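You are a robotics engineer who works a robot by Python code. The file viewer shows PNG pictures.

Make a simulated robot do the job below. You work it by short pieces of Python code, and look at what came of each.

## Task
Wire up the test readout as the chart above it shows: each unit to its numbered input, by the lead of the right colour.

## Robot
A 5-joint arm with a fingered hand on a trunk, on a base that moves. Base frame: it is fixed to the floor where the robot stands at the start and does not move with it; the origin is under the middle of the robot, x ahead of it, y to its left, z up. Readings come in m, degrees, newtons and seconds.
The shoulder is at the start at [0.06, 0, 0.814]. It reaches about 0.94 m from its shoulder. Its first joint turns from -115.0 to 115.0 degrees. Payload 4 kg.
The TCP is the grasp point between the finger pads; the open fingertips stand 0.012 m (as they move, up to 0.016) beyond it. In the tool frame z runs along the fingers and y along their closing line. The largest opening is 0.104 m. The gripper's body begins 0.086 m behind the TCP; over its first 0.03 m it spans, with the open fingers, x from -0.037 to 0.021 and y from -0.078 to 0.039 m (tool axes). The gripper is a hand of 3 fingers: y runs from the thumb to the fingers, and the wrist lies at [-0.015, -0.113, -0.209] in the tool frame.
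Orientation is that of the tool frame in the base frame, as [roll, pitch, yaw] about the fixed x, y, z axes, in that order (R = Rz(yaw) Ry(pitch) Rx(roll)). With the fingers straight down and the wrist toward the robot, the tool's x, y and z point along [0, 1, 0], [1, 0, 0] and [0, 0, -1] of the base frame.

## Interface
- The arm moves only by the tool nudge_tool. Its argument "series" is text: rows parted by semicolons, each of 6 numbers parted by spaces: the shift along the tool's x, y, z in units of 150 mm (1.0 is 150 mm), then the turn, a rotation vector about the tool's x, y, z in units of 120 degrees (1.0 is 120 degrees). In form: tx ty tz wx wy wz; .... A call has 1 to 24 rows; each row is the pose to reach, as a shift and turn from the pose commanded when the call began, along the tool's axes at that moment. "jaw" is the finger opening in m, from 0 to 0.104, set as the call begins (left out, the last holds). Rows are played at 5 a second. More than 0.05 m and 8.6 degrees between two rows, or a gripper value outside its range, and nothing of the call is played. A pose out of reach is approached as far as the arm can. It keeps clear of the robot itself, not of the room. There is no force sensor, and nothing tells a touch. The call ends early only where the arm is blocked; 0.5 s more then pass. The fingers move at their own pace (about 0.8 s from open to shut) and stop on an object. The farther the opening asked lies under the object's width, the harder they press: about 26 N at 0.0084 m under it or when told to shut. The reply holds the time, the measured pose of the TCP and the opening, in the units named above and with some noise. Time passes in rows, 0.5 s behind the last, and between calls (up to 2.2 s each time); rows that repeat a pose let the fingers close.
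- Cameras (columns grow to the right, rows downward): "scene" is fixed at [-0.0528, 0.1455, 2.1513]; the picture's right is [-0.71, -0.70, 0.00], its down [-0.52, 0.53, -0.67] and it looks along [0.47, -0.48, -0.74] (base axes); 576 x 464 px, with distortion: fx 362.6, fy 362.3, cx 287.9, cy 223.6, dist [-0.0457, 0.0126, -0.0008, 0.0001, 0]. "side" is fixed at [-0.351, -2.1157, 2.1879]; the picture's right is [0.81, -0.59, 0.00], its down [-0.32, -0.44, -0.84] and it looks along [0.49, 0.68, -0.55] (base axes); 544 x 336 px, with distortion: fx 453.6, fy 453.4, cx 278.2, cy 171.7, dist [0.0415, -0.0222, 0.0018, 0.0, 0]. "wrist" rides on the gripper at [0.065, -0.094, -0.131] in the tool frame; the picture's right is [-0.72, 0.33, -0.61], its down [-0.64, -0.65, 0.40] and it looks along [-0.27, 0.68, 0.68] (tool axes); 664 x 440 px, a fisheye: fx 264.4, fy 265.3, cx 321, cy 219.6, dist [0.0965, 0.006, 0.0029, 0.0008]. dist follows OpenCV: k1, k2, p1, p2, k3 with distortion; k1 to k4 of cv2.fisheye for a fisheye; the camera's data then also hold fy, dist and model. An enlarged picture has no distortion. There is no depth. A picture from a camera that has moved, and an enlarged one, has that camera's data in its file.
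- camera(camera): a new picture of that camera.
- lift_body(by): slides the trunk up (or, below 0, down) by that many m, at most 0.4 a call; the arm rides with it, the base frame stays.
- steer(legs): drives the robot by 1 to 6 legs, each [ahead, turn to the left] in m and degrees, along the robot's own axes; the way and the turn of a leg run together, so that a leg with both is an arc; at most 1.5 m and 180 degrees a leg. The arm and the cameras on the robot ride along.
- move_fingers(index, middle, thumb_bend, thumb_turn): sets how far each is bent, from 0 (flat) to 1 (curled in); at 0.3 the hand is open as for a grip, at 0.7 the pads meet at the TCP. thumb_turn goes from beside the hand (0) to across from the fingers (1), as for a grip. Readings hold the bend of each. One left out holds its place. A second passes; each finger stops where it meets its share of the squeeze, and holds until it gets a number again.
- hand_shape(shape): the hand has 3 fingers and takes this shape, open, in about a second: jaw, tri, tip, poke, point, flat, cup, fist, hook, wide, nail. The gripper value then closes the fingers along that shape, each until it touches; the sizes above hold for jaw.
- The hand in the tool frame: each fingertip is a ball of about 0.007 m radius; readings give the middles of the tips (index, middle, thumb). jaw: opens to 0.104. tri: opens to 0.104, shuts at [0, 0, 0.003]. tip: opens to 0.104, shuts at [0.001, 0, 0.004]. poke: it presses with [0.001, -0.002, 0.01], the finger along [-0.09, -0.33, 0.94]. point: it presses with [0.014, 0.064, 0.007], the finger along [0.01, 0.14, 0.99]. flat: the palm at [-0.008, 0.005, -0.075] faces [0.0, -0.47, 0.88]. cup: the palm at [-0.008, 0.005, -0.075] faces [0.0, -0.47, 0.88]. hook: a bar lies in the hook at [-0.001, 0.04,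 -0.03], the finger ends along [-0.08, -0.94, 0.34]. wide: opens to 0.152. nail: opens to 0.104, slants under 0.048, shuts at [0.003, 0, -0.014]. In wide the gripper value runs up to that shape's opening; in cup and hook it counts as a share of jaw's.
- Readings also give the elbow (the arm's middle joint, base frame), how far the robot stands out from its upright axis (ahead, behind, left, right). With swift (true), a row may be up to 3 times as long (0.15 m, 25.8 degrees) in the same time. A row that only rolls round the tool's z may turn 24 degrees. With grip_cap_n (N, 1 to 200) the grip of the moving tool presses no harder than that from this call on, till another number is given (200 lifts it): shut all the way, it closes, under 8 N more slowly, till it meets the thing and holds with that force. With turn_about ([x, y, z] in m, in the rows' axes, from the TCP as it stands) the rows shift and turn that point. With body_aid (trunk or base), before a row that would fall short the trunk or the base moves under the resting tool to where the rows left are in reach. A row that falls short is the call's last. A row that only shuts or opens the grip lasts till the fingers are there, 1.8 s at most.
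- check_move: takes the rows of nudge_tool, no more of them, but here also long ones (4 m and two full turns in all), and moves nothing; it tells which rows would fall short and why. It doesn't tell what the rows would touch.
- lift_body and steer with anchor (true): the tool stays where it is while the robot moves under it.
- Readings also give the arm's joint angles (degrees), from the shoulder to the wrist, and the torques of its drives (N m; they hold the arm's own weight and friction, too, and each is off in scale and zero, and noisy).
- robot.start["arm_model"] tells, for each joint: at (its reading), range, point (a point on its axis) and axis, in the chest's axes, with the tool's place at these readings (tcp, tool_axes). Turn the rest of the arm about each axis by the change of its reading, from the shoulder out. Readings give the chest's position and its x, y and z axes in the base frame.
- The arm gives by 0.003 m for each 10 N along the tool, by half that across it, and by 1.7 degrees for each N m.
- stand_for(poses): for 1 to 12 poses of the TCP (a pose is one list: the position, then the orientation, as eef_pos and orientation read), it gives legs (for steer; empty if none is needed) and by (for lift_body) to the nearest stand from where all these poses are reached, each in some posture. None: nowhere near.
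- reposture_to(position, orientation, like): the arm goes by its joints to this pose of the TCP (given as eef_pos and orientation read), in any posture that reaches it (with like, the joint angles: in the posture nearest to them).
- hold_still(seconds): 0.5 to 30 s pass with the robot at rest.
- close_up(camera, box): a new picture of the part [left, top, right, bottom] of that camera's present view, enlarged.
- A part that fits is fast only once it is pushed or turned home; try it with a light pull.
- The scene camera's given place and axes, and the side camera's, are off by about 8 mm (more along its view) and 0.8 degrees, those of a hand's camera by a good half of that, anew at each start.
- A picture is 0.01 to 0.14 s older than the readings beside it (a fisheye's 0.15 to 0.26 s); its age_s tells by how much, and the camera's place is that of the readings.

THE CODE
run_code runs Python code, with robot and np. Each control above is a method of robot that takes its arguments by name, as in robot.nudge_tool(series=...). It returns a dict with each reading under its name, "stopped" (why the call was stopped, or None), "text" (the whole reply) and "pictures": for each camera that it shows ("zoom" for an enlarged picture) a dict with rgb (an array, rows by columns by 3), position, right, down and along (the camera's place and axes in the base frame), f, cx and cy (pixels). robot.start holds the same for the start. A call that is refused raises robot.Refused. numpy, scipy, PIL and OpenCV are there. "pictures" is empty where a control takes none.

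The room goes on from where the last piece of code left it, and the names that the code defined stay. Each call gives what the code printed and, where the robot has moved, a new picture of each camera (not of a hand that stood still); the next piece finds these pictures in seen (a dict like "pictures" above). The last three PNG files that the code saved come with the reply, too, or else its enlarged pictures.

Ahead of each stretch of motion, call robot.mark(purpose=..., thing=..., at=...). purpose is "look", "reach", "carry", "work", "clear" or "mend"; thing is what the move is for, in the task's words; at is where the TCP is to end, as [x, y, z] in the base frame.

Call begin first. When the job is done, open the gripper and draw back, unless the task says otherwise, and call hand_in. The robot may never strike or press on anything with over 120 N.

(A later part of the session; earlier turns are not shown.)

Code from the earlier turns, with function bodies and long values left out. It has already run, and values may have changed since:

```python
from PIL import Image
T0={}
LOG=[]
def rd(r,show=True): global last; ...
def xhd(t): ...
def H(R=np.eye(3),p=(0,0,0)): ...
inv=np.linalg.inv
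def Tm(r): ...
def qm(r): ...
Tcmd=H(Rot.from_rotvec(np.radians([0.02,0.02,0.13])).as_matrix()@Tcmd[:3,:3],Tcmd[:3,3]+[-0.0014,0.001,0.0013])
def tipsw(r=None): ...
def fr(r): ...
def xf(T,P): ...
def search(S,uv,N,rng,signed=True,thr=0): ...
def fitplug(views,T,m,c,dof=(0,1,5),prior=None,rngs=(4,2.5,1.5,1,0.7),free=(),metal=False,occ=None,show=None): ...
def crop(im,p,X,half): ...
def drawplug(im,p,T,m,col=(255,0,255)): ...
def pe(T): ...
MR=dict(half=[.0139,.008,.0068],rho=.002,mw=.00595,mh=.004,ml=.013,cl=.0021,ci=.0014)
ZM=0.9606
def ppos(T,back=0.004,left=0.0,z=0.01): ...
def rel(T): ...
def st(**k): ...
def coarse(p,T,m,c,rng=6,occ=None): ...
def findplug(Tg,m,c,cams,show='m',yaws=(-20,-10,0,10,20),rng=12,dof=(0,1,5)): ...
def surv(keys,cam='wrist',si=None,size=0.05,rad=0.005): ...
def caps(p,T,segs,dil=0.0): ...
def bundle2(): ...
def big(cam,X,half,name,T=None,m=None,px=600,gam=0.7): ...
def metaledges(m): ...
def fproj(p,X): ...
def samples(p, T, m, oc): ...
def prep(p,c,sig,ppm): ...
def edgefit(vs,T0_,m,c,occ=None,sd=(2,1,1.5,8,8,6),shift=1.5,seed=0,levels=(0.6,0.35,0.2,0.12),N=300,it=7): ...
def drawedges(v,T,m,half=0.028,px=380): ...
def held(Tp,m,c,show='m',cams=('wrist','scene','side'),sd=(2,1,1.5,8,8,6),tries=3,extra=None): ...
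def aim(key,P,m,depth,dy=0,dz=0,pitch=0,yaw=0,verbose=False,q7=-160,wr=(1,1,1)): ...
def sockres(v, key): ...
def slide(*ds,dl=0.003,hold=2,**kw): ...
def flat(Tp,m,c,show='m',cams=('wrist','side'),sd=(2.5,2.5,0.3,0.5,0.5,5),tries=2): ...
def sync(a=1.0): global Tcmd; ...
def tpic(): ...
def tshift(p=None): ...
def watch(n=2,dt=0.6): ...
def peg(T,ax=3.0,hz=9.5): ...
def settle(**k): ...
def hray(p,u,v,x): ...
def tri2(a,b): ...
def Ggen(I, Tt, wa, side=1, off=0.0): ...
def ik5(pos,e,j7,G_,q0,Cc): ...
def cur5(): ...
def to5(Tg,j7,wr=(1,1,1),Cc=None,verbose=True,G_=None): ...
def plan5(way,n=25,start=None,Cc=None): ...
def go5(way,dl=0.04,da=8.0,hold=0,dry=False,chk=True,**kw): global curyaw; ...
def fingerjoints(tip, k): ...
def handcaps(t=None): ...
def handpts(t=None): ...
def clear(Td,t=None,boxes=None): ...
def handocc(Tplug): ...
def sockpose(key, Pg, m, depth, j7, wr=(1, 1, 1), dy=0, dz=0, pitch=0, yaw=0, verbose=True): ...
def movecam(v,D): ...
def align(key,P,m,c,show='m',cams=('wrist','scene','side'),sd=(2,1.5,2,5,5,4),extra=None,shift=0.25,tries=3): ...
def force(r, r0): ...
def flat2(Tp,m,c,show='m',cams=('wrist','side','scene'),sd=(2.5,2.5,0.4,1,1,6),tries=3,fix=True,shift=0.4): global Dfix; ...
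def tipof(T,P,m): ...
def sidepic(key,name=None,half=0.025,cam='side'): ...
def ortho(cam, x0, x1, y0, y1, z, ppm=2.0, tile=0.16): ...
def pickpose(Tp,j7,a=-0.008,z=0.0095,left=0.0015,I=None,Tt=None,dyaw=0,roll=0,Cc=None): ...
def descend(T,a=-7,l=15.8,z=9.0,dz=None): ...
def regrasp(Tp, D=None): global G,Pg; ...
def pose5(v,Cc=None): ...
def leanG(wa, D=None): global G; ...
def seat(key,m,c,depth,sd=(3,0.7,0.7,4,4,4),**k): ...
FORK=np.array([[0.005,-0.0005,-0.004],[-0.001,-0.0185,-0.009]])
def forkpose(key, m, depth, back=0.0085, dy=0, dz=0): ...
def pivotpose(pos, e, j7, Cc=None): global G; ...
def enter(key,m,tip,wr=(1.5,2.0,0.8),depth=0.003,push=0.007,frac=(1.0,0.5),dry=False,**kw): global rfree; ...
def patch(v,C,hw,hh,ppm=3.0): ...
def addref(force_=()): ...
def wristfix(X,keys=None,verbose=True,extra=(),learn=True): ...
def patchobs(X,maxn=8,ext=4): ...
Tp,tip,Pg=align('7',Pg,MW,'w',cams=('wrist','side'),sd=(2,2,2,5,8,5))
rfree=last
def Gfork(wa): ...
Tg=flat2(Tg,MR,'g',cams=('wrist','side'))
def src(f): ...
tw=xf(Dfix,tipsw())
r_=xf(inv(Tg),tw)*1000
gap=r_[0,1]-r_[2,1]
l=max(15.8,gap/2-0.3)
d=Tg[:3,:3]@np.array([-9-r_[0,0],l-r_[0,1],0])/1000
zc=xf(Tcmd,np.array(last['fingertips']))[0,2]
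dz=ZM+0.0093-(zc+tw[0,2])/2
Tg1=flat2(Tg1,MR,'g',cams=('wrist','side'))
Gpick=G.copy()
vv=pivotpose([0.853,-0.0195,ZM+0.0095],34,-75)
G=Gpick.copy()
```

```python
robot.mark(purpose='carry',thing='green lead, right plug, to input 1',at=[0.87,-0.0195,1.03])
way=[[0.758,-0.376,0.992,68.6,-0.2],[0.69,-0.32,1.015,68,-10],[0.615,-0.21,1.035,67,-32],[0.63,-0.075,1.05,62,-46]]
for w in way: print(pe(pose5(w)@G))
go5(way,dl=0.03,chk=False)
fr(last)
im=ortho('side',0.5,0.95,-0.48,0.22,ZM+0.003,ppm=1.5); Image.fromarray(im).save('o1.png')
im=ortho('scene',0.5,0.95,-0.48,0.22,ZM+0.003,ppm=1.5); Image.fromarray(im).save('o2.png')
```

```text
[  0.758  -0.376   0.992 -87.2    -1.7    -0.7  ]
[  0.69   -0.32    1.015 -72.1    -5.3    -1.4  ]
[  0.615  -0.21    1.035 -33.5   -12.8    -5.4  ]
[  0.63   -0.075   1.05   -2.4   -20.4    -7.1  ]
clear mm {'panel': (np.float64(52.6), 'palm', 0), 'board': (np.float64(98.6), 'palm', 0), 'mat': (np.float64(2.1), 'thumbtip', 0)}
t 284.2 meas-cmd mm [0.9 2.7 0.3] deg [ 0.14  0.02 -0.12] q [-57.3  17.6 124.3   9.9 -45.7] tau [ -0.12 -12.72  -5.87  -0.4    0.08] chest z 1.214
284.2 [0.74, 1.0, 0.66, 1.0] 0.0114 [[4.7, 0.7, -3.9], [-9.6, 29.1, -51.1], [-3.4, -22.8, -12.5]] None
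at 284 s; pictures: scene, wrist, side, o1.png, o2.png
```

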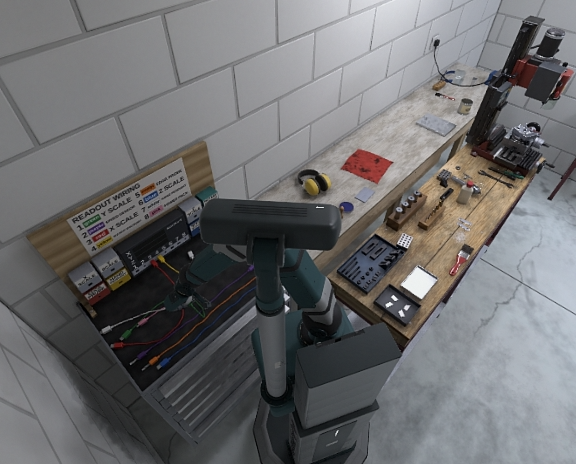

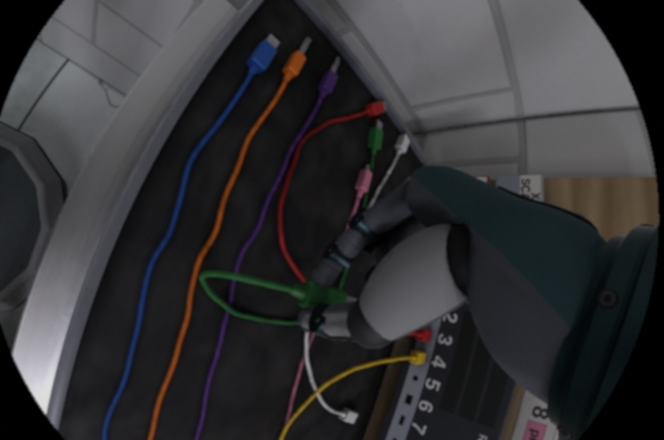

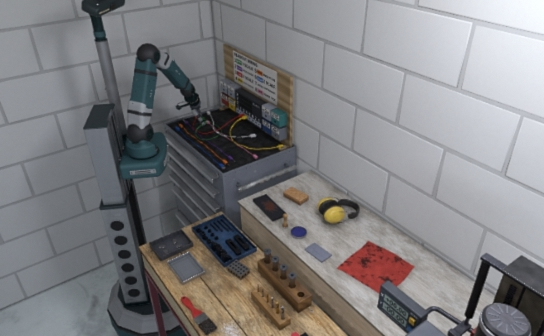

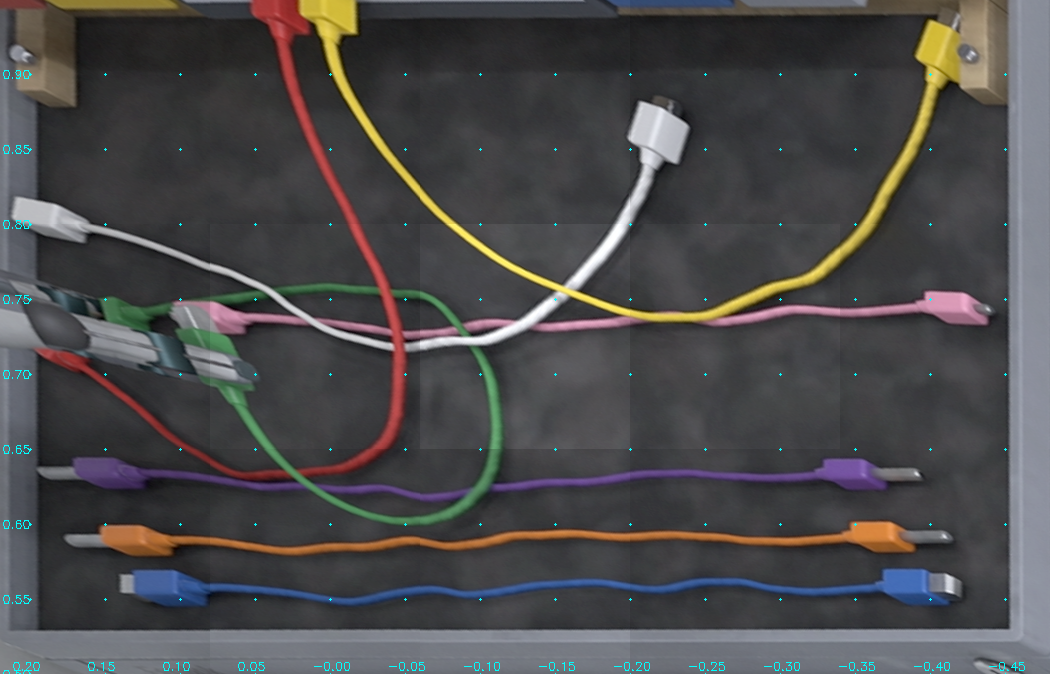

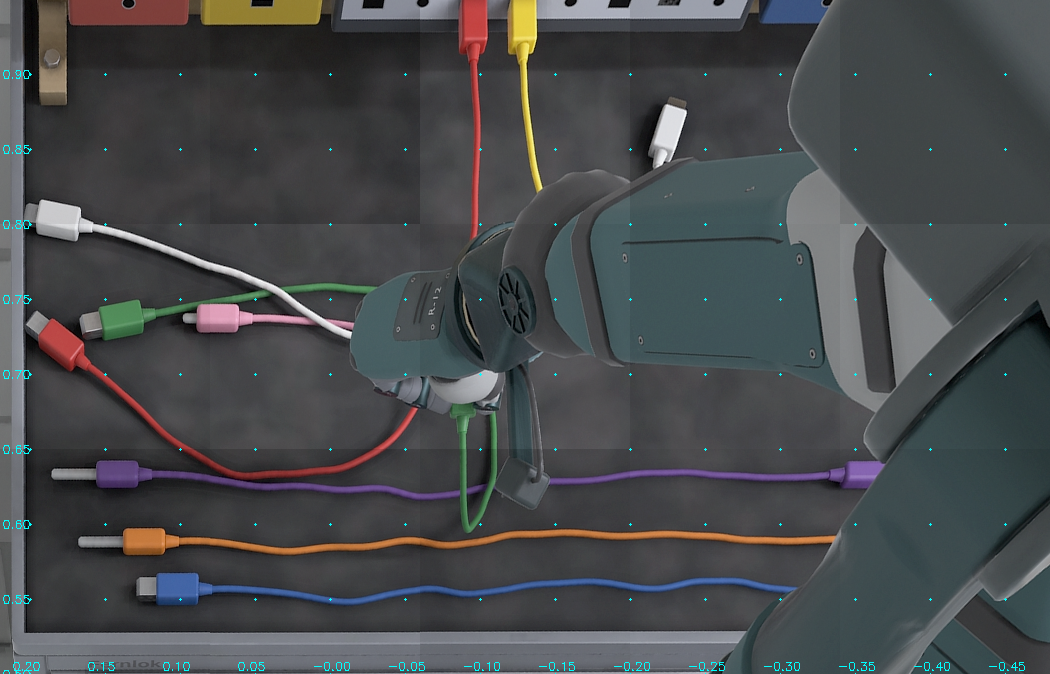

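```python
vv=pivotpose([0.85,-0.005,ZM+0.0098],34,-60); Gpiv=G.copy(); G=Gpick.copy()
way=[[0.73,-0.015,1.055,48,-54],[0.835,-0.005,1.01,36,vv[4]],vv+[0,0,0.013,0,0]]
go5(way,dl=0.03)
fr(last)
im=ortho('side',0.55,0.95,-0.28,0.22,ZM+0.003,ppm=1.6); Image.fromarray(im).save('o1.png')
big('side',(Tcmd@G)[:3,3],0.04,'b1',px=500); big('wrist',(Tcmd@G)[:3,3],0.04,'b2',px=500)
```

```text
pivot [  0.85    -0.005    0.9704  34.     -58.7789] [ 0.85   -0.005   0.9704  0.1     0.      0.    ] {'panel': (np.float64(33.6), 'mid1', 0), 'board': (np.float64(78.3), 'thumbtip', 0), 'mat': (np.float64(2.1), 'thumbtip', 0)}
clear mm {'panel': (np.float64(33.0), 'mid1', 74), 'board': (np.float64(78.3), 'thumbtip', 74), 'mat': (np.float64(15.1), 'thumbtip', 74)}
t 286.7 meas-cmd mm [0.1 1.2 0.3] deg [-0.    0.06 -0.1 ] q [-53.9  48.8  95.6 -20.3 -58.7] tau [ -0.84 -20.06  -5.4   -0.85   0.08] chest z 1.214
286.7 [0.74, 1.0, 0.66, 1.0] 0.0114 [[4.7, 0.7, -3.9], [-9.6, 29.1, -51.1], [-3.4, -22.8, -12.5]] None
at 287 s; pictures: scene, wrist, side, o1.png, b1.png, b2.png
```

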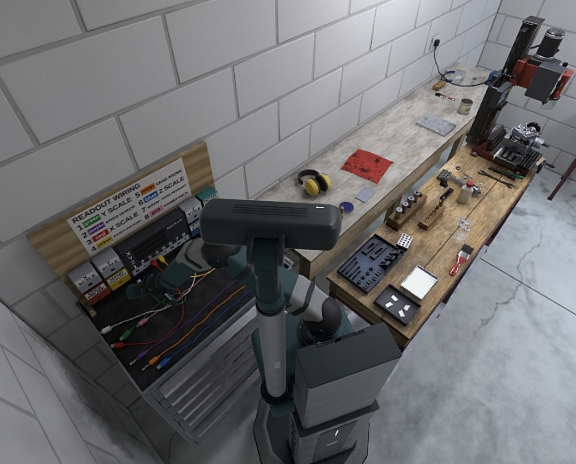

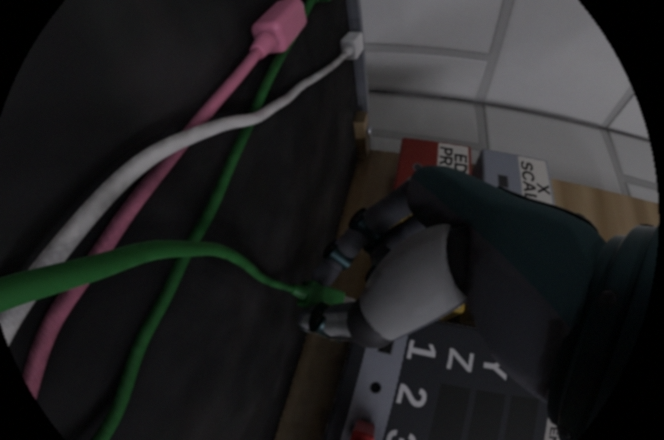

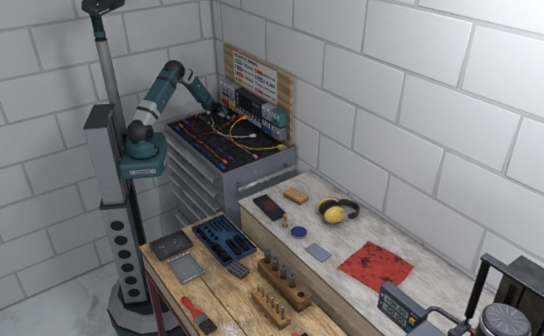

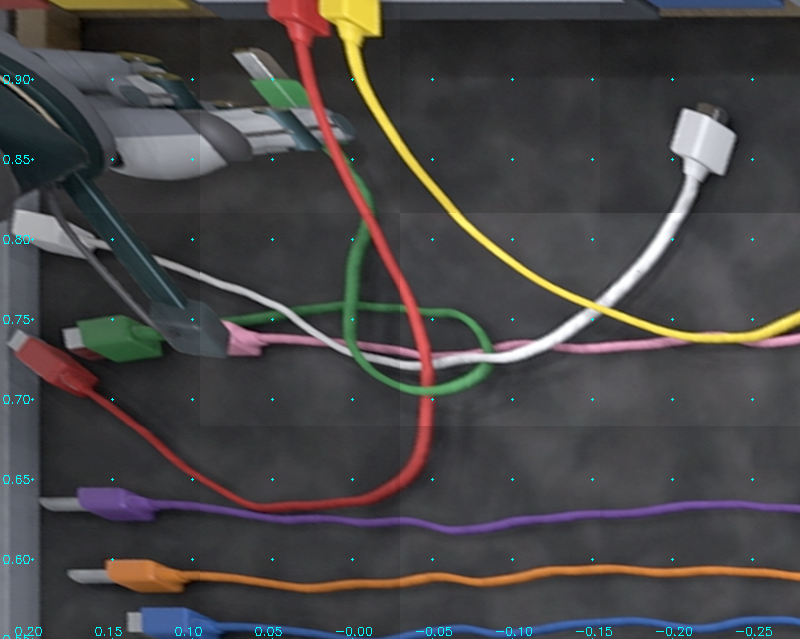

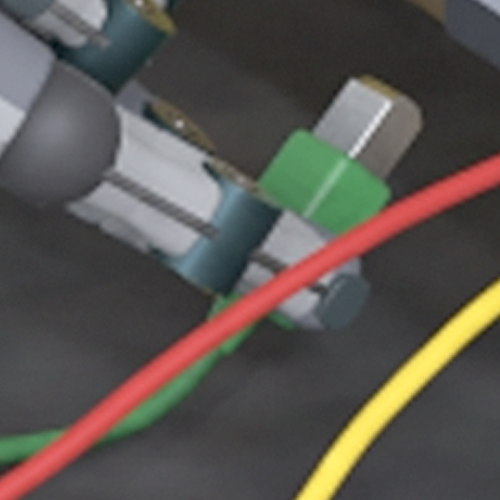

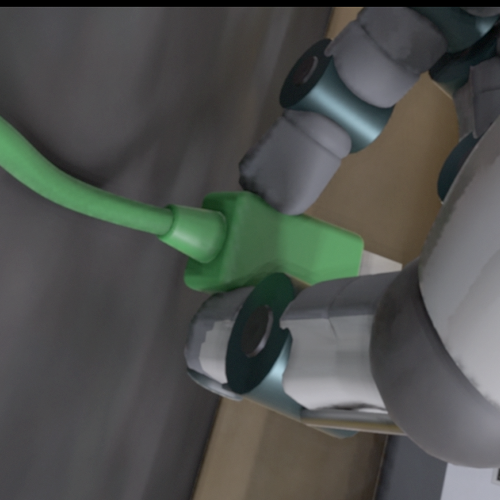

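```python
G=Gpiv.copy()
go5([vv+[0,0,0.0005,0,0]],dl=0.004,hold=3,chk=False,grip_cap_n=4)
fr(last)
Tp=flat2(Tm(last)@G@Pg,MR,'g',sd=(2.5,2.5,1,6,3,6))
```

```text
clear mm {'panel': (np.float64(33.0), 'mid1', 0), 'board': (np.float64(78.3), 'thumbtip', 0), 'mat': (np.float64(2.6), 'thumbtip', 24)}
t 288.3 meas-cmd mm [0.2 1.1 0.6] deg [-0.07  0.09 -0.08] q [-54.   50.5  95.2 -21.4 -58.7] tau [ -1.19 -18.6   -4.73  -0.34   0.2 ] chest z 1.214
288.3 [0.74, 1.0, 0.58, 1.0] 0.011 [[5.0, 0.9, -1.9], [-9.6, 29.1, -51.1], [-4.3, -21.8, -12.4]] None
wristfix [-0.   -0.37 -0.42  0.04  0.01 -0.01] 2(-0.0,0.0)
plug [ 0.8592 -0.0037  0.9697  3.6    -7.9    -0.9   ] score 78/269 [array([ 0. , -0.1])] [(45, [0.859, -0.0042, 0.9676, 1.1, 4.6, -1.6])]
 tips in plug frame [[-6.7, 14.5, 1.1], [-7.1, -12.1, 3.4]] above mat [ 9.  11.7] true-cmd [0.2 0.7 0.2]
at 288 s; pictures: scene, wrist, side, m.png
```

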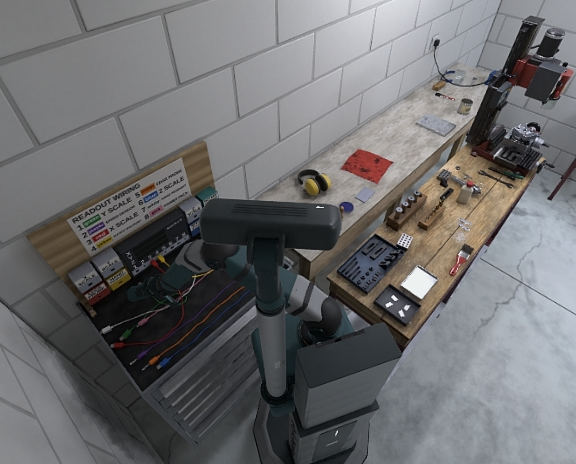

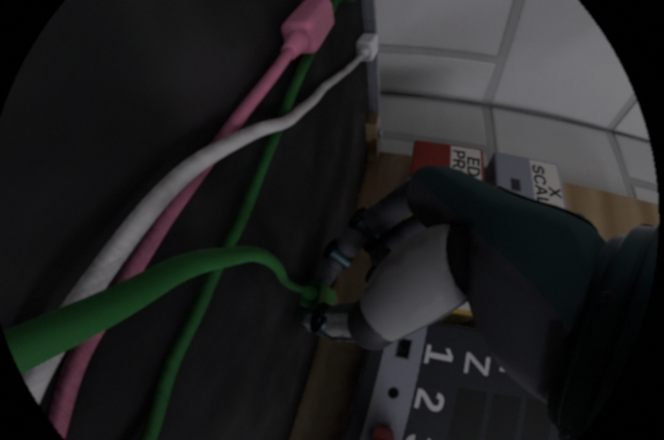

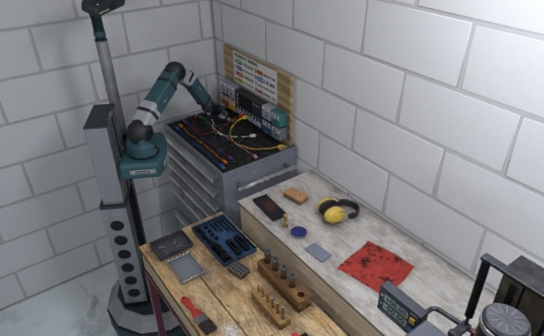

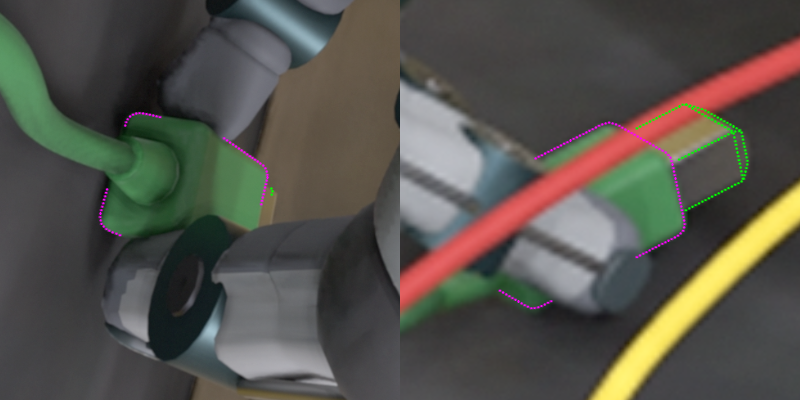

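```python
regrasp(Tp,Dfix)
v1,T1_=sockpose('1',Pg,MR,-0.004,-58)
print(np.round(v1,4),pe(T1_@G@Pg),clear([T1_]),clear([H(p=[0.013,0,0])@T1_])['panel'])
```

```text
w in plug frame [ 0.68   0.328 -0.656] pinch a,u [-6.9  2.2]
q [-52.6  42.9  92.4  -4.3 -54.2] res r,p,y [-0.4 -0.2 -0.5] mm [-0.  0.  0.]
[  0.8541  -0.0192   1.0323  40.972  -54.24  ] [ 0.8611 -0.0193  1.0301 -0.5    -0.2    -0.4   ] {'panel': (np.float64(23.7), 'mid1', 0), 'board': (np.float64(69.7), 'mid1', 0), 'mat': (np.float64(63.4), 'idxtip', 0)} (np.float64(10.7), 'mid1', 0)
at 288 s; pictures: none, as the robot has not moved
```

```python
c5=cur5()
go5([c5+[-0.006,-0.001,0.012,0.5,0],(c5+v1)/2+[-0.008,0,0.008,0,0],v1+[-0.004,0,0,0,0],v1],dl=0.02,hold=2,chk=False,grip_cap_n=14)
fr(last)
Tp,tip,Pg=align('1',Pg,MR,'g')
```

```text
clear mm {'panel': (np.float64(23.7), 'mid1', 99), 'board': (np.float64(69.7), 'mid1', 99), 'mat': (np.float64(1.9), 'idxtip', 0)}
t 289.9 meas-cmd mm [-0.5 -0.2 -0.2] deg [ 0.15  0.25 -0.14] q [-52.5  42.8  92.5  -4.2 -54. ] tau [ -0.56 -19.86  -6.5   -0.88   0.05] chest z 1.214
289.9 [0.74, 1.0, 0.58, 1.0] 0.0105 [[5.0, 0.9, -1.9], [-9.6, 29.1, -51.1], [-2.9, -21.2, -12.1]] None
wristfix [-0.68 -1.52 -0.23 -0.13 -0.1   0.06] EDGE(-0.2,0.1) X(0.1,-0.0)
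tip-socket mm [-4.7 -0.4  0.1] ypr [-1.4 -1.9 -3.8] score 75/255 in G [ 0.0075  0.0017 -0.0025 -0.8    -1.8    -3.3   ] others [(75, [-4.7, -0.4, 0.1], [-1.4, -1.9, -3.8]), (75, [-4.7, -0.4, 0.1], [-1.4, -1.9, -3.8])]
at 290 s; pictures: scene, wrist, side, m.png
```

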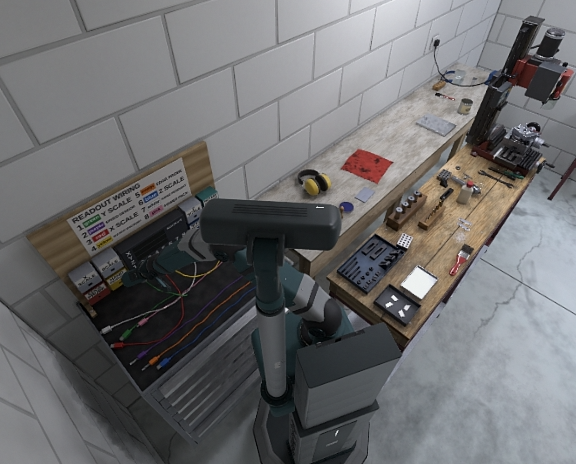

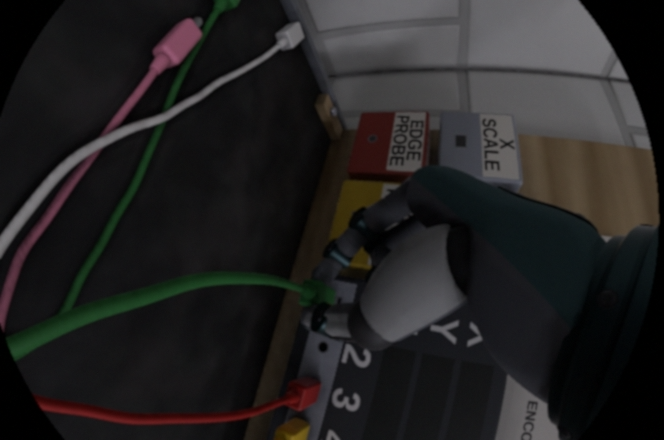

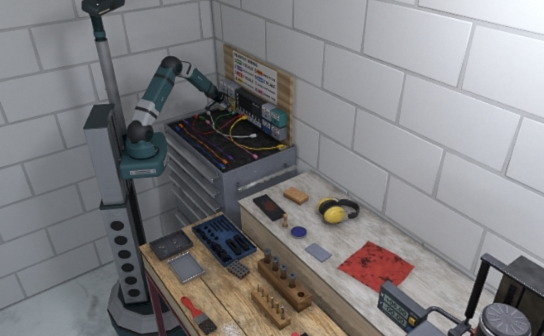

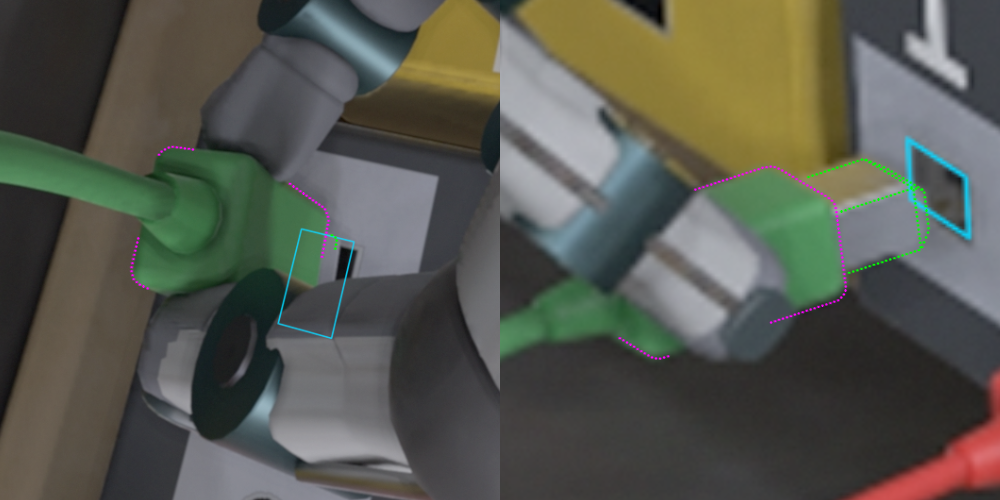

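```python
robot.mark(purpose='work',thing='green plug into input 1',at=[0.872,-0.0195,1.032])
enter('1',MR,tip,depth=0.003,push=0.007,dry=True)
enter('1',MR,tip,depth=0.003,push=0.008)
Tp,tip,Pg=seat('1',MR,'g',0.008)
```

```text
cmd-true [1.2 1.7 0.5] e,j7 [ 41.  -53.9] entry ypr [-1.7 -1.9 -3.5] shift mm -1.0 0.6 clear at end (np.float64(8.8), 'mid1', 0)
cmd-true [1.2 1.7 0.5] e,j7 [ 41.  -53.9] entry ypr [-1.7 -1.9 -3.5] shift mm -1.0 0.6 clear at end (np.float64(7.8), 'mid1', 0)
t 292.0 meas-cmd mm [-0.1  1.1  0.3] deg [-0.36 -0.08 -0.13] q [-52.   44.8  88.7  -2.3 -54.3] tau [  1.14 -20.7   -7.23  -1.19  -0.06] chest z 1.214
292.0 [0.74, 1.0, 0.58, 1.0] 0.0093 [[5.0, 0.3, -3.4], [-9.6, 29.1, -51.1], [-1.4, -20.4, -11.7]] None
F [-1.9  1.8 -0.9]
wristfix [-2.88  1.31 -0.15  0.1  -0.18  0.02] 2(-0.1,-0.1) HAND(0.1,-0.1) EDGE(-0.4,0.2) X(0.2,-0.1)
tip-socket mm [ 4.6  0.3 -1.3] ypr [-2.5  2.4  1. ] score 59/244 in G [ 0.0029 -0.0008 -0.0031 -1.5     2.8     1.5   ] others [(59, [4.6, 0.3, -1.3], [-2.5, 2.4, 1.0]), (59, [4.6, 0.3, -1.3], [-2.6, 2.4, 1.0])]
 tips in plug frame [[-4.3, 14.2, 2.0], [-28.6, 20.6, 53.8], [-4.6, -9.0, 2.7]] (np.float64(7.9), 'mid1', 0)
at 292 s; pictures: scene, wrist, side, m.png
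```

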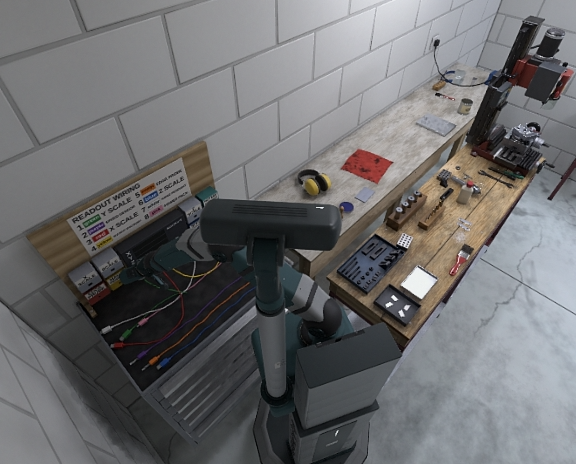

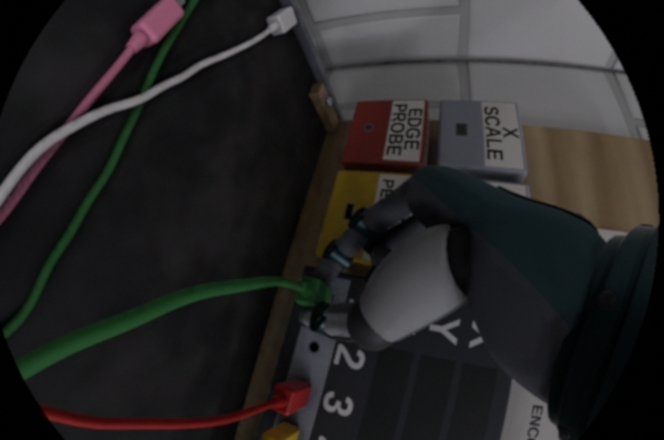

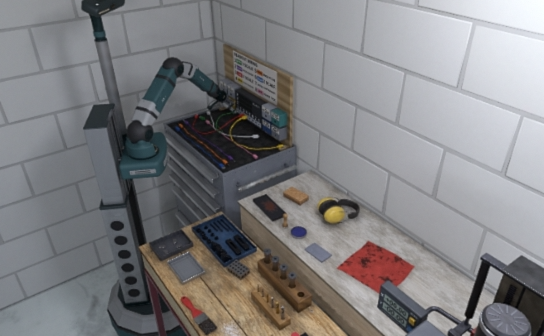

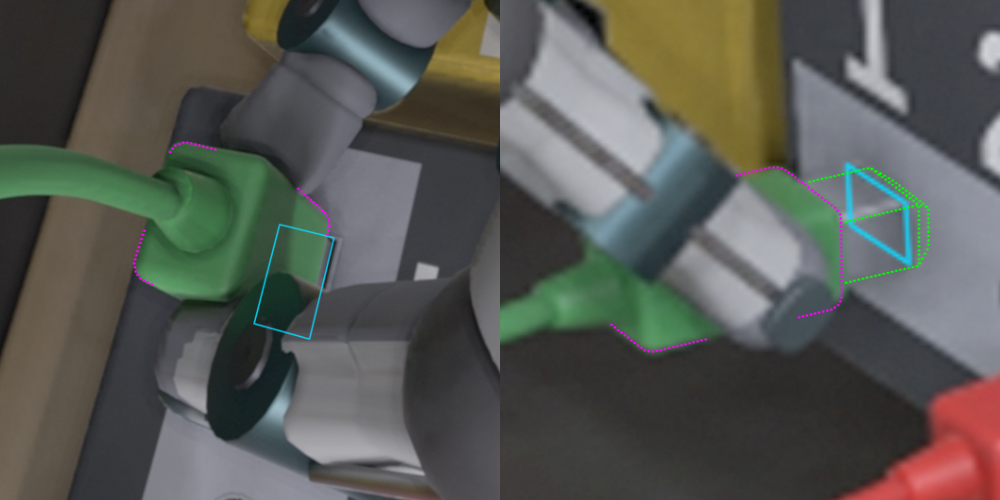

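```python
slide([0.0,-0.0012,-0.0012],[0.004,0,-0.0003],dl=0.002,hold=1); fr(last); print(force(last,rfree))
Tp,tip,Pg=seat('1',MR,'g',0.007)
```

```text
t 293.1 meas-cmd mm [ 0.3 -0.   0.7] deg [-0.44 -0.05 -0.19] q [-51.8  45.3  87.8  -2.  -54.4] tau [  1.19 -20.97  -8.05  -1.34  -0.05] chest z 1.214
293.1 [0.74, 1.0, 0.58, 1.0] 0.0092 [[5.2, -0.1, -2.0], [-9.6, 29.1, -51.1], [-1.4, -20.4, -11.7]] None
[-2.4  1.5 -1.4]
wristfix [-2.21  0.43 -0.52  0.02 -0.28  0.08] 2(-0.1,-0.1) HAND(0.1,-0.0) EDGE(-0.5,0.2) X(0.2,-0.1)
tip-socket mm [ 3.6 -0.1 -0.7] ypr [-2.1 -0.1  0.8] score 81/261 in G [-0.0032  0.0016 -0.0022 -1.1     0.4     1.4   ] others [(81, [3.6, -0.1, -0.7], [-2.1, -0.1, 0.7]), (81, [3.6, -0.1, -0.7], [-2.1, -0.1, 0.7])]
 tips in plug frame [[2.9, 12.0, 0.2], [-20.0, 18.4, 54.2], [1.5, -11.2, 2.0]] (np.float64(3.4), 'mid1', 0)
at 293 s; pictures: scene, wrist, side, m.png
```

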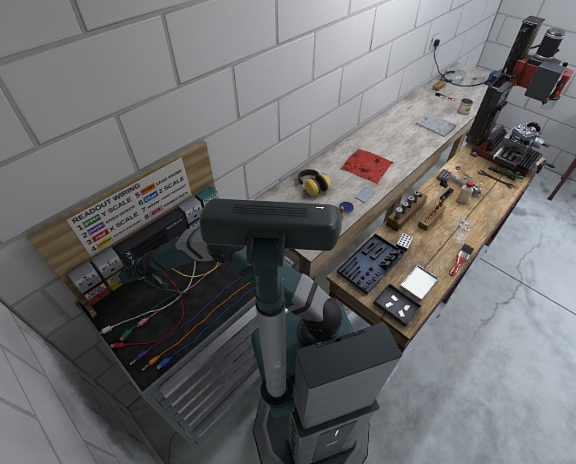

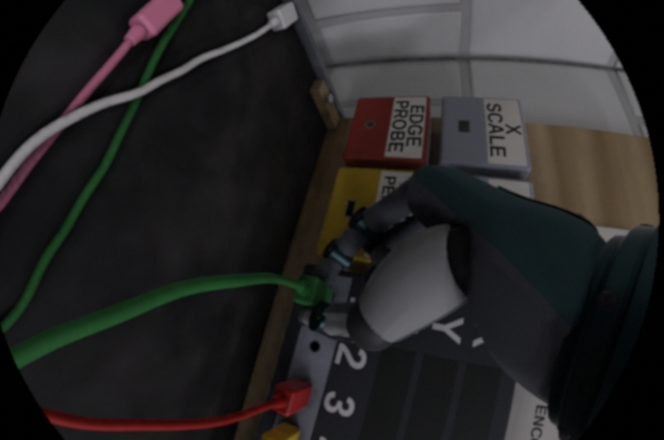

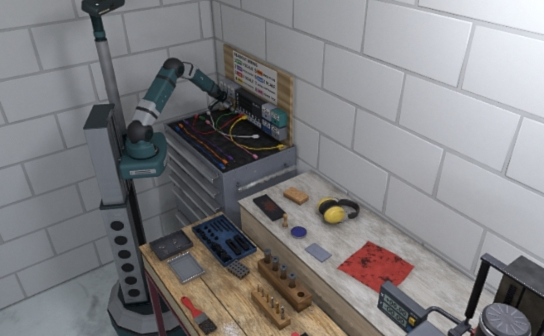

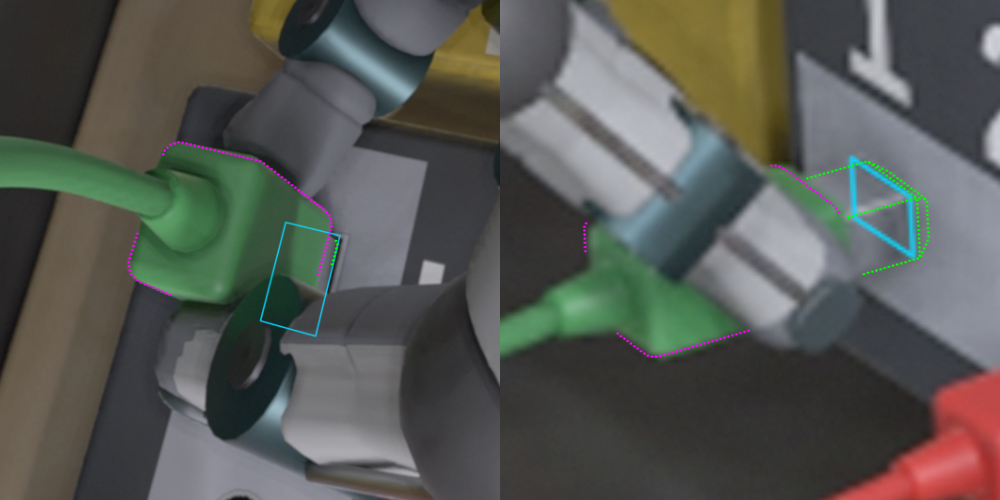

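```python
big('side',T0['1']+[-0.012,0,0],0.028,'b1',px=700); big('wrist',T0['1']+[-0.015,0,0],0.028,'b2',px=700); big('scene',T0['1']+[-0.02,0,0],0.05,'b3',px=500)
print(last['bend'], last['finger_gap'])
```

```text
[0.74, 1.0, 0.58, 1.0] 0.0092
at 293 s; pictures: b1.png, b2.png, b3.png
```

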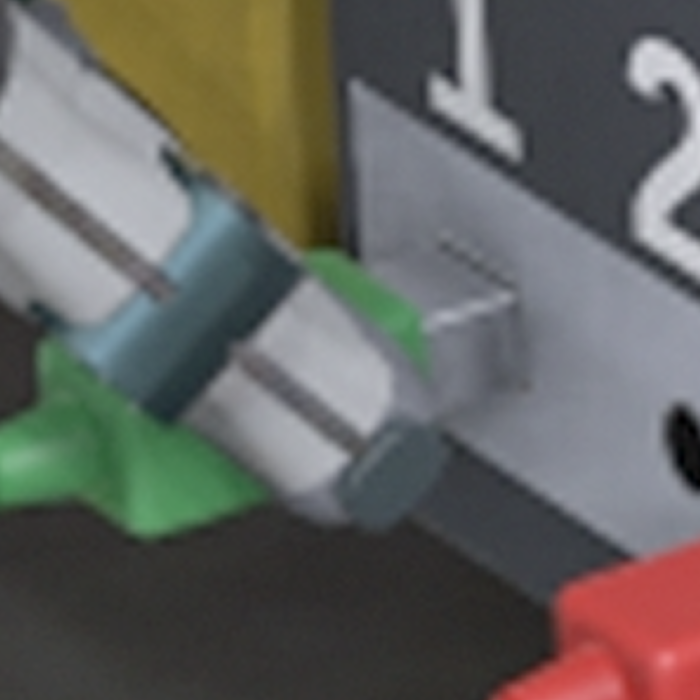

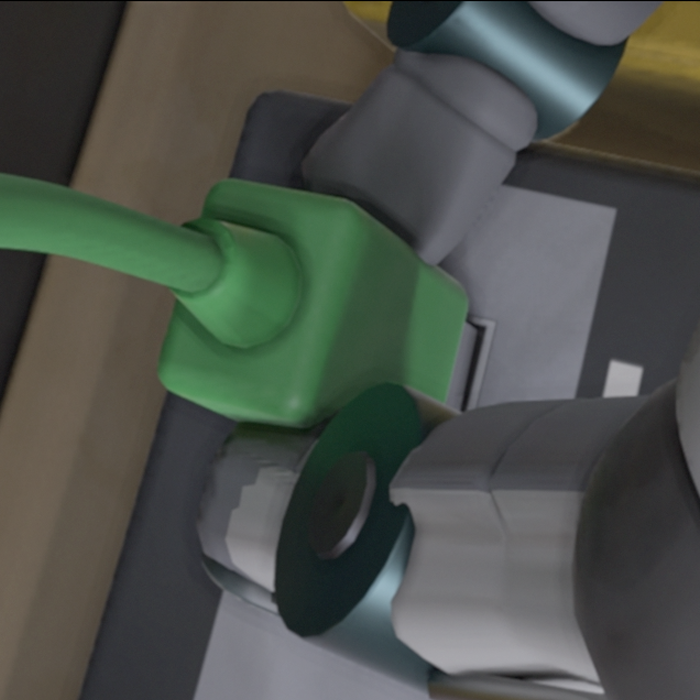

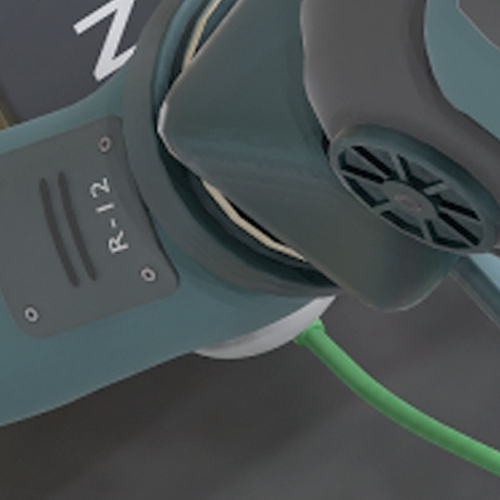

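```python
print(np.round(FORK*1000,1), np.linalg.norm(FORK[0]-FORK[1]))
for L_ in LOG[-125:]:
    t=xhd(L_['fingertips'])*1000
    d=(Tm(L_)[:3,3]-L_['Tcmd'][:3,3])*1000 if 'Tcmd' in L_ else np.zeros(3)
    print(L_['time_s'],L_['bend'],np.round(t[0],1),np.round(t[2],1),'gap %.1f'%np.linalg.norm(t[0]-t[2]),np.round(L_['eef_pos'],4),np.round(d,1))
```

```text
6, 1.0, 0.55, 1.0] [ 5.  -0.9 -6.7] [ -0.3 -33.4 -20.7] gap 35.7 [ 0.8819 -0.0974  1.0275] [0. 0. 0.]
189.8 [0.76, 1.0, 0.54, 1.0] [ 5.  -0.9 -6.7] [ -0.7 -31.1 -19.8] gap 33.4 [ 0.8612 -0.0979  1.028 ] [ 0.3  1.8 -0.7]
190.8 [0.76, 1.0, 0.55, 1.0] [ 5.  -0.9 -6.7] [ -0.7 -31.1 -19.8] gap 33.4 [ 0.8588 -0.1029  1.0282] [-0.1  1.8 -1. ]
192.1 [0.75, 1.0, 0.7, 1.0] [ 6.   1.6 -4.4] [ -0.2 -14.6  -5.2] gap 17.4 [ 0.8573 -0.1055  1.0293] [0. 0. 0.]
193.8 [0.75, 1.0, 0.7, 1.0] [ 6.   1.6 -4.4] [  2.  -15.1  -6.2] gap 17.2 [ 0.86   -0.1049  1.0287] [-7.9 -0.2 -0.5]
195.1 [0.74, 1.0, 0.66, 1.0] [ 6.6  0.8 -3.4] [ -0.8 -14.5  -5.7] gap 17.2 [ 0.8623 -0.1058  1.0295] [-5.6 -4.1 -0.2]
196.6 [0.74, 1.0, 0.66, 1.0] [ 6.3  2.1 -1.8] [ -3.  -11.2  -5.3] gap 16.7 [ 0.8577 -0.1055  1.029 ] [ 1.8 -0.3 -0.7]
197.9 [0.76, 1.0, 0.42, 0.99] [ 4.7 -1.5 -8.5] [ -0.3 -41.2 -27.7] gap 44.4 [ 0.8569 -0.1028  1.0289] [0. 0. 0.]
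198.8 [0.76, 1.0, 0.42, 0.99] [ 4.7 -1.5 -8.5] [ -0.3 -41.2 -27.7] gap 44.4 [ 0.8272 -0.1089  1.068 ] [ 1.5  1.5 -0.3]
202.4 [0.76, 1.0, 0.42, 0.99] [ 4.7 -1.5 -8.5] [ -0.3 -41.2 -27.7] gap 44.4 [ 0.695  -0.3522  0.978 ] [ 1.8  1.  -1.7]
203.7 [0.76, 1.0, 0.42, 0.99] [ 4.7 -1.5 -8.5] [ -0.3 -41.2 -27.7] gap 44.4 [ 0.6922 -0.3547  0.9615] [ 0.4 -0.5 -1.1]
204.8 [0.75, 1.0, 0.57, 1.0] [ 4.6 -0.2 -5.3] [ -1.6 -24.  -14.5] gap 26.2 [ 0.6915 -0.3531  0.9623] [0. 0. 0.]
205.3 [0.75, 1.0, 0.57, 1.0] [ 4.6 -0.2 -5.3] [ -1.6 -24.  -14.5] gap 26.2 [ 0.6917 -0.3532  0.9623] [0. 0. 0.]
209.4 [0.75, 1.0, 0.66, 1.0] [ 5.2 -1.2 -4.3] [ -2.9 -23.8 -12.1] gap 25.3 [ 0.8667 -0.055   0.9817] [ 1.2 -0.1 -1.8]
210.3 [0.75, 1.0, 0.59, 1.0] [ 5.2 -1.2 -4.3] [ -2.8 -22.4 -11.6] gap 23.9 [ 0.866  -0.0589  0.9702] [2.3 0.  1.1]
211.8 [0.75, 1.0, 0.59, 1.0] [ 5.2 -1.2 -4.3] [ -2.8 -22.4 -11.6] gap 23.9 [ 0.8593 -0.0653  1.0261] [ 0.4  0.6 -2.1]
212.7 [0.75, 1.0, 0.59, 1.0] [ 3.8 -0.2 -4.1] [  0.1 -23.1 -11.5] gap 24.4 [ 0.8593 -0.0653  1.026 ] [0. 0. 0.]
213.6 [0.76, 1.0, 0.58, 1.0] [ 5.5 -1.7 -8.7] [ -1.9 -25.2 -13.9] gap 25.2 [ 0.8593 -0.0653  1.026 ] [0. 0. 0.]
214.5 [0.76, 1.0, 0.58, 1.0] [ 4.6  0.5 -8.9] [ -2.2 -23.5 -13.2] gap 25.3 [ 0.8587 -0.0635  1.0275] [-0.1  0.9 -0.9]
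215.4 [0.76, 1.0, 0.69, 0.99] [ 4.5 -1.  -7.6] [  2.1 -25.9 -14. ] gap 25.8 [ 0.8586 -0.0635  1.0273] [0. 0. 0.]
218.1 [0.76, 1.0, 0.58, 1.0] [ 4.5 -1.  -7.6] [ -1.6 -24.3 -16.1] gap 25.5 [ 0.8745 -0.067   1.0302] [-2.5  0.2 -0.4]
219.9 [0.76, 1.0, 0.58, 0.99] [ 5.7 -0.4 -8.2] [  1.7 -26.7 -14. ] gap 27.2 [ 0.8807 -0.0684  1.028 ] [-1.3 -1.2  1.6]
220.6 [0.76, 1.0, 0.69, 1.0] [ 4.9 -2.1 -9.7] [  0.5 -29.9 -15.4] gap 28.7 [ 0.8815 -0.0646  1.0267] [ 0.5  1.4 -0.5]
222.0 [0.76, 1.0, 0.6, 1.0] [ 4.2 -1.3 -8.9] [ -0.9 -29.2 -15.9] gap 29.2 [ 0.8649 -0.0649  1.027 ] [-0.1  1.1 -0.1]
222.7 [0.76, 1.0, 0.57, 1.0] [ 4.7 -1.1 -8.8] [  1.7 -22.2 -12.5] gap 21.6 [ 0.8587 -0.0706  1.0293] [ 1.1  0.9 -0.9]
223.9 [0.74, 1.0, 0.69, 1.0] [ 4.8 -0.7 -3.1] [  1.  -15.9  -7.3] gap 16.3 [ 0.8558 -0.0716  1.0307] [0. 0. 0.]
225.7 [0.76, 1.0, 0.62, 1.0] [ 4.7 -1.6 -7.1] [ -0.1 -19.8 -10.1] gap 19.1 [ 0.8659 -0.0708  1.0299] [-6.7  2.5 -0.3]
227.0 [0.75, 1.0, 0.63, 1.0] [ 3.4 -0.1 -4. ] [ -1.  -17.   -8.4] gap 17.9 [ 0.8629 -0.0721  1.0306] [1.8 0.2 0.4]
228.4 [0.75, 1.0, 0.51, 1.0] [ 5.8 -0.2 -3.6] [ -3.6 -32.7 -21. ] gap 38.1 [ 0.8613 -0.0723  1.0294] [0. 0. 0.]
229.7 [0.76, 1.0, 0.51, 1.0] [ 5.4 -2.2 -7. ] [ -2.5 -32.7 -20.1] gap 34.1 [ 0.8366 -0.0928  1.0791] [-0.1 -0.  -0.7]
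232.8 [0.76, 1.0, 0.51, 1.0] [ 5.4 -2.2 -7. ] [ -2.5 -32.7 -20.1] gap 34.1 [ 0.8212 -0.386   0.9869] [ 0.2 -0.5 -0.9]
234.3 [0.76, 1.0, 0.51, 1.0] [ 5.4 -2.2 -7. ] [ -2.5 -32.7 -20.1] gap 34.1 [ 0.8211 -0.3865  0.9635] [ 0.  -0.7 -1.3]
235.3 [0.75, 1.0, 0.58, 1.0] [ 3.8  0.1 -4.9] [ -1.7 -24.3 -14.2] gap 26.6 [ 0.8227 -0.3852  0.9649] [0. 0. 0.]
238.7 [0.75, 1.0, 0.58, 1.0] [ 3.8  0.1 -4.9] [ -1.7 -24.3 -14.2] gap 26.6 [ 0.8629 -0.2399  0.9778] [ 0.3 -1.1 -1.2]
239.8 [0.75, 1.0, 0.56, 1.0] [ 3.8  0.1 -4.9] [ -1.7 -24.3 -14.2] gap 26.6 [ 0.8641 -0.2392  0.9678] [ 1.5 -0.4 -1.2]
241.4 [0.75, 1.0, 0.57, 1.0] [ 3.8  0.1 -4.9] [ -0.7 -25.3 -14.6] gap 27.6 [ 0.8663 -0.1884  1.0282] [ 1.6  1.6 -0.1]
242.3 [0.77, 1.0, 0.55, 1.0] [  5.1  -1.9 -11.2] [ -1.1 -27.5 -15.6] gap 26.6 [ 0.8662 -0.1884  1.0281] [0. 0. 0.]
244.3 [0.78, 1.0, 0.54, 1.0] [  5.2  -3.2 -12.8] [  0.3 -29.4 -17.3] gap 27.1 [ 0.8784 -0.1913  1.0305] [-0.3 -0.4 -0.1]
245.5 [0.78, 1.0, 0.54, 1.0] [  4.2  -2.2 -12.3] [  0.3 -29.4 -17.3] gap 27.9 [ 0.8734 -0.1841  1.0283] [ 1.5  0.8 -1.3]
247.2 [0.78, 1.0, 0.54, 1.0] [  4.9  -2.1 -13.6] [  0.3 -29.4 -17.3] gap 27.9 [ 0.8783 -0.1842  1.029 ] [ 0.4 -0.2 -0.8]
249.3 [0.78, 1.0, 0.56, 1.0] [  5.   -0.8 -13.1] [ -0.9 -30.  -16.5] gap 30.0 [ 0.8839 -0.1882  1.0301] [ 1.   0.8 -0.2]
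251.1 [0.79, 1.0, 0.56, 1.0] [  4.9  -1.6 -15.3] [ -0.9 -30.  -16.5] gap 29.0 [ 0.8713 -0.1891  0.9682] [ 0.7  0.1 -1.2]
252.2 [0.76, 1.0, 0.54, 1.0] [ 5.6 -1.1 -8.2] [ -1.8 -32.3 -20.7] gap 34.5 [ 0.8713 -0.1891  0.9677] [0. 0. 0.]
253.4 [0.76, 1.0, 0.55, 1.0] [ 5.6 -1.1 -8.2] [ -0.4 -31.5 -20.1] gap 33.3 [ 0.8693 -0.1909  0.9677] [ 1.1  0.8 -1.8]
254.7 [0.75, 1.0, 0.68, 1.0] [ 6.   0.3 -4.2] [ -0.7 -21.7  -9.4] gap 23.6 [ 0.8691 -0.1915  0.9695] [0. 0. 0.]
256.1 [0.75, 1.0, 0.68, 1.0] [ 6.   0.3 -4.2] [ -0.7 -21.7  -9.4] gap 23.6 [ 0.8627 -0.1889  1.0305] [ 0.3  1.1 -1.3]
257.3 [0.75, 1.0, 0.68, 1.0] [ 6.   0.3 -4.2] [  1.2 -20.9  -9.8] gap 22.4 [ 0.8691 -0.1879  1.0313] [-0.3  0.1 -1.1]
259.3 [0.77, 1.0, 0.58, 1.0] [  4.3  -2.5 -11.1] [ -1.4 -24.4 -16.4] gap 23.3 [ 0.8791 -0.1929  1.033 ] [ 1.7  0.8 -0.6]
260.9 [0.76, 1.0, 0.55, 1.0] [ 4.8 -1.6 -9. ] [  1.4 -24.3 -14.2] gap 23.6 [ 0.878  -0.194   1.0321] [ 0.6 -0.3 -1.5]
263.4 [0.76, 1.0, 0.58, 1.0] [ 6.6 -2.3 -8. ] [ -0.2 -23.7 -12.5] gap 22.8 [ 0.8601 -0.1932  0.9704] [0.4 0.7 0.5]
264.3 [0.76, 1.0, 0.46, 1.0] [ 6.6 -1.4 -8.2] [ -2.5 -38.3 -24.8] gap 41.5 [ 0.8599 -0.1936  0.9693] [0. 0. 0.]
265.9 [0.76, 1.0, 0.46, 1.0] [ 6.6 -1.4 -8.2] [ -2.5 -38.3 -24.8] gap 41.5 [ 0.8357 -0.1998  0.9688] [-0.5  0.3 -1. ]
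267.2 [0.75, 1.0, 0.67, 1.0] [ 4.7 -0.6 -4.8] [  0.7 -15.5  -6.3] gap 15.5 [ 0.8361 -0.1998  0.9702] [0. 0. 0.]
269.0 [0.76, 1.0, 0.43, 1.0] [ 4.9 -1.7 -7.8] [ -2.7 -38.5 -25.2] gap 41.4 [ 0.8373 -0.2004  0.9689] [0. 0. 0.]
270.8 [0.76, 1.0, 0.58, 1.0] [ 4.9 -1.7 -7.8] [ -2.1 -30.7 -19.5] gap 32.0 [ 0.8113 -0.2649  1.0385] [ 1.   1.5 -0.4]
271.8 [0.75, 1.0, 0.47, 1.0] [ 5.   0.1 -6.3] [ -3.1 -36.2 -23.4] gap 41.0 [ 0.8115 -0.2653  1.0385] [0. 0. 0.]
274.0 [0.75, 1.0, 0.46, 1.0] [ 5.   0.1 -6.3] [ -3.1 -36.2 -23.4] gap 41.0 [ 0.7803 -0.3815  0.9837] [ 2.2  0.1 -1.8]
274.9 [0.75, 1.0, 0.52, 1.0] [ 5.   0.1 -6.3] [ -3.2 -32.4 -20.4] gap 36.3 [ 0.7803 -0.3814  0.9839] [0. 0. 0.]
276.1 [0.75, 1.0, 0.52, 1.0] [ 5.   0.1 -6.3] [ -3.2 -32.4 -20.4] gap 36.3 [ 0.7781 -0.378   0.9627] [ 0.5  1.2 -1.7]
277.3 [0.75, 1.0, 0.56, 1.0] [ 4.9 -0.7 -4.1] [ -2.1 -24.8 -14.1] gap 27.1 [ 0.7766 -0.3778  0.965 ] [0. 0. 0.]
278.4 [0.75, 1.0, 0.54, 1.0] [ 4.5 -1.3 -4.4] [ -3.1 -31.4 -19.9] gap 34.7 [ 0.7785 -0.3784  0.963 ] [0. 0. 0.]
279.1 [0.75, 1.0, 0.58, 1.0] [ 4.5 -1.3 -4.4] [ -3.3 -30.8 -19. ] gap 33.8 [ 0.7784 -0.3831  0.9643] [ 0.7 -0.1 -1.9]
280.2 [0.75, 1.0, 0.58, 1.0] [ 3.5 -0.  -4.3] [ -1.9 -24.7 -14.5] gap 27.3 [ 0.7773 -0.3825  0.9663] [0. 0. 0.]
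284.2 [0.74, 1.0, 0.66, 1.0] [ 4.7  0.7 -3.9] [ -3.4 -22.8 -12.5] gap 26.2 [ 0.6376 -0.06    1.0464] [0.9 2.7 0.3]
286.7 [0.74, 1.0, 0.66, 1.0] [ 4.7  0.7 -3.9] [ -3.4 -22.8 -12.5] gap 26.2 [0.8562 0.0094 0.9843] [0.1 1.2 0.3]
288.3 [0.74, 1.0, 0.58, 1.0] [ 5.   0.9 -1.9] [ -4.3 -21.8 -12.4] gap 26.7 [0.8563 0.0093 0.9721] [0.2 1.1 0.6]
289.9 [0.74, 1.0, 0.58, 1.0] [ 5.   0.9 -1.9] [ -2.9 -21.2 -12.1] gap 25.6 [ 0.8589 -0.0066  1.0322] [-0.5 -0.2 -0.2]
292.0 [0.74, 1.0, 0.58, 1.0] [ 5.   0.3 -3.4] [ -1.4 -20.4 -11.7] gap 23.2 [ 0.875  -0.0058  1.0333] [-0.1  1.1  0.3]
293.1 [0.74, 1.0, 0.58, 1.0] [ 5.2 -0.1 -2. ] [ -1.4 -20.4 -11.7] gap 23.4 [ 0.8794 -0.0081  1.0322] [ 0.3 -0.   0.7]
at 293 s; pictures: none, as the robot has not moved
```

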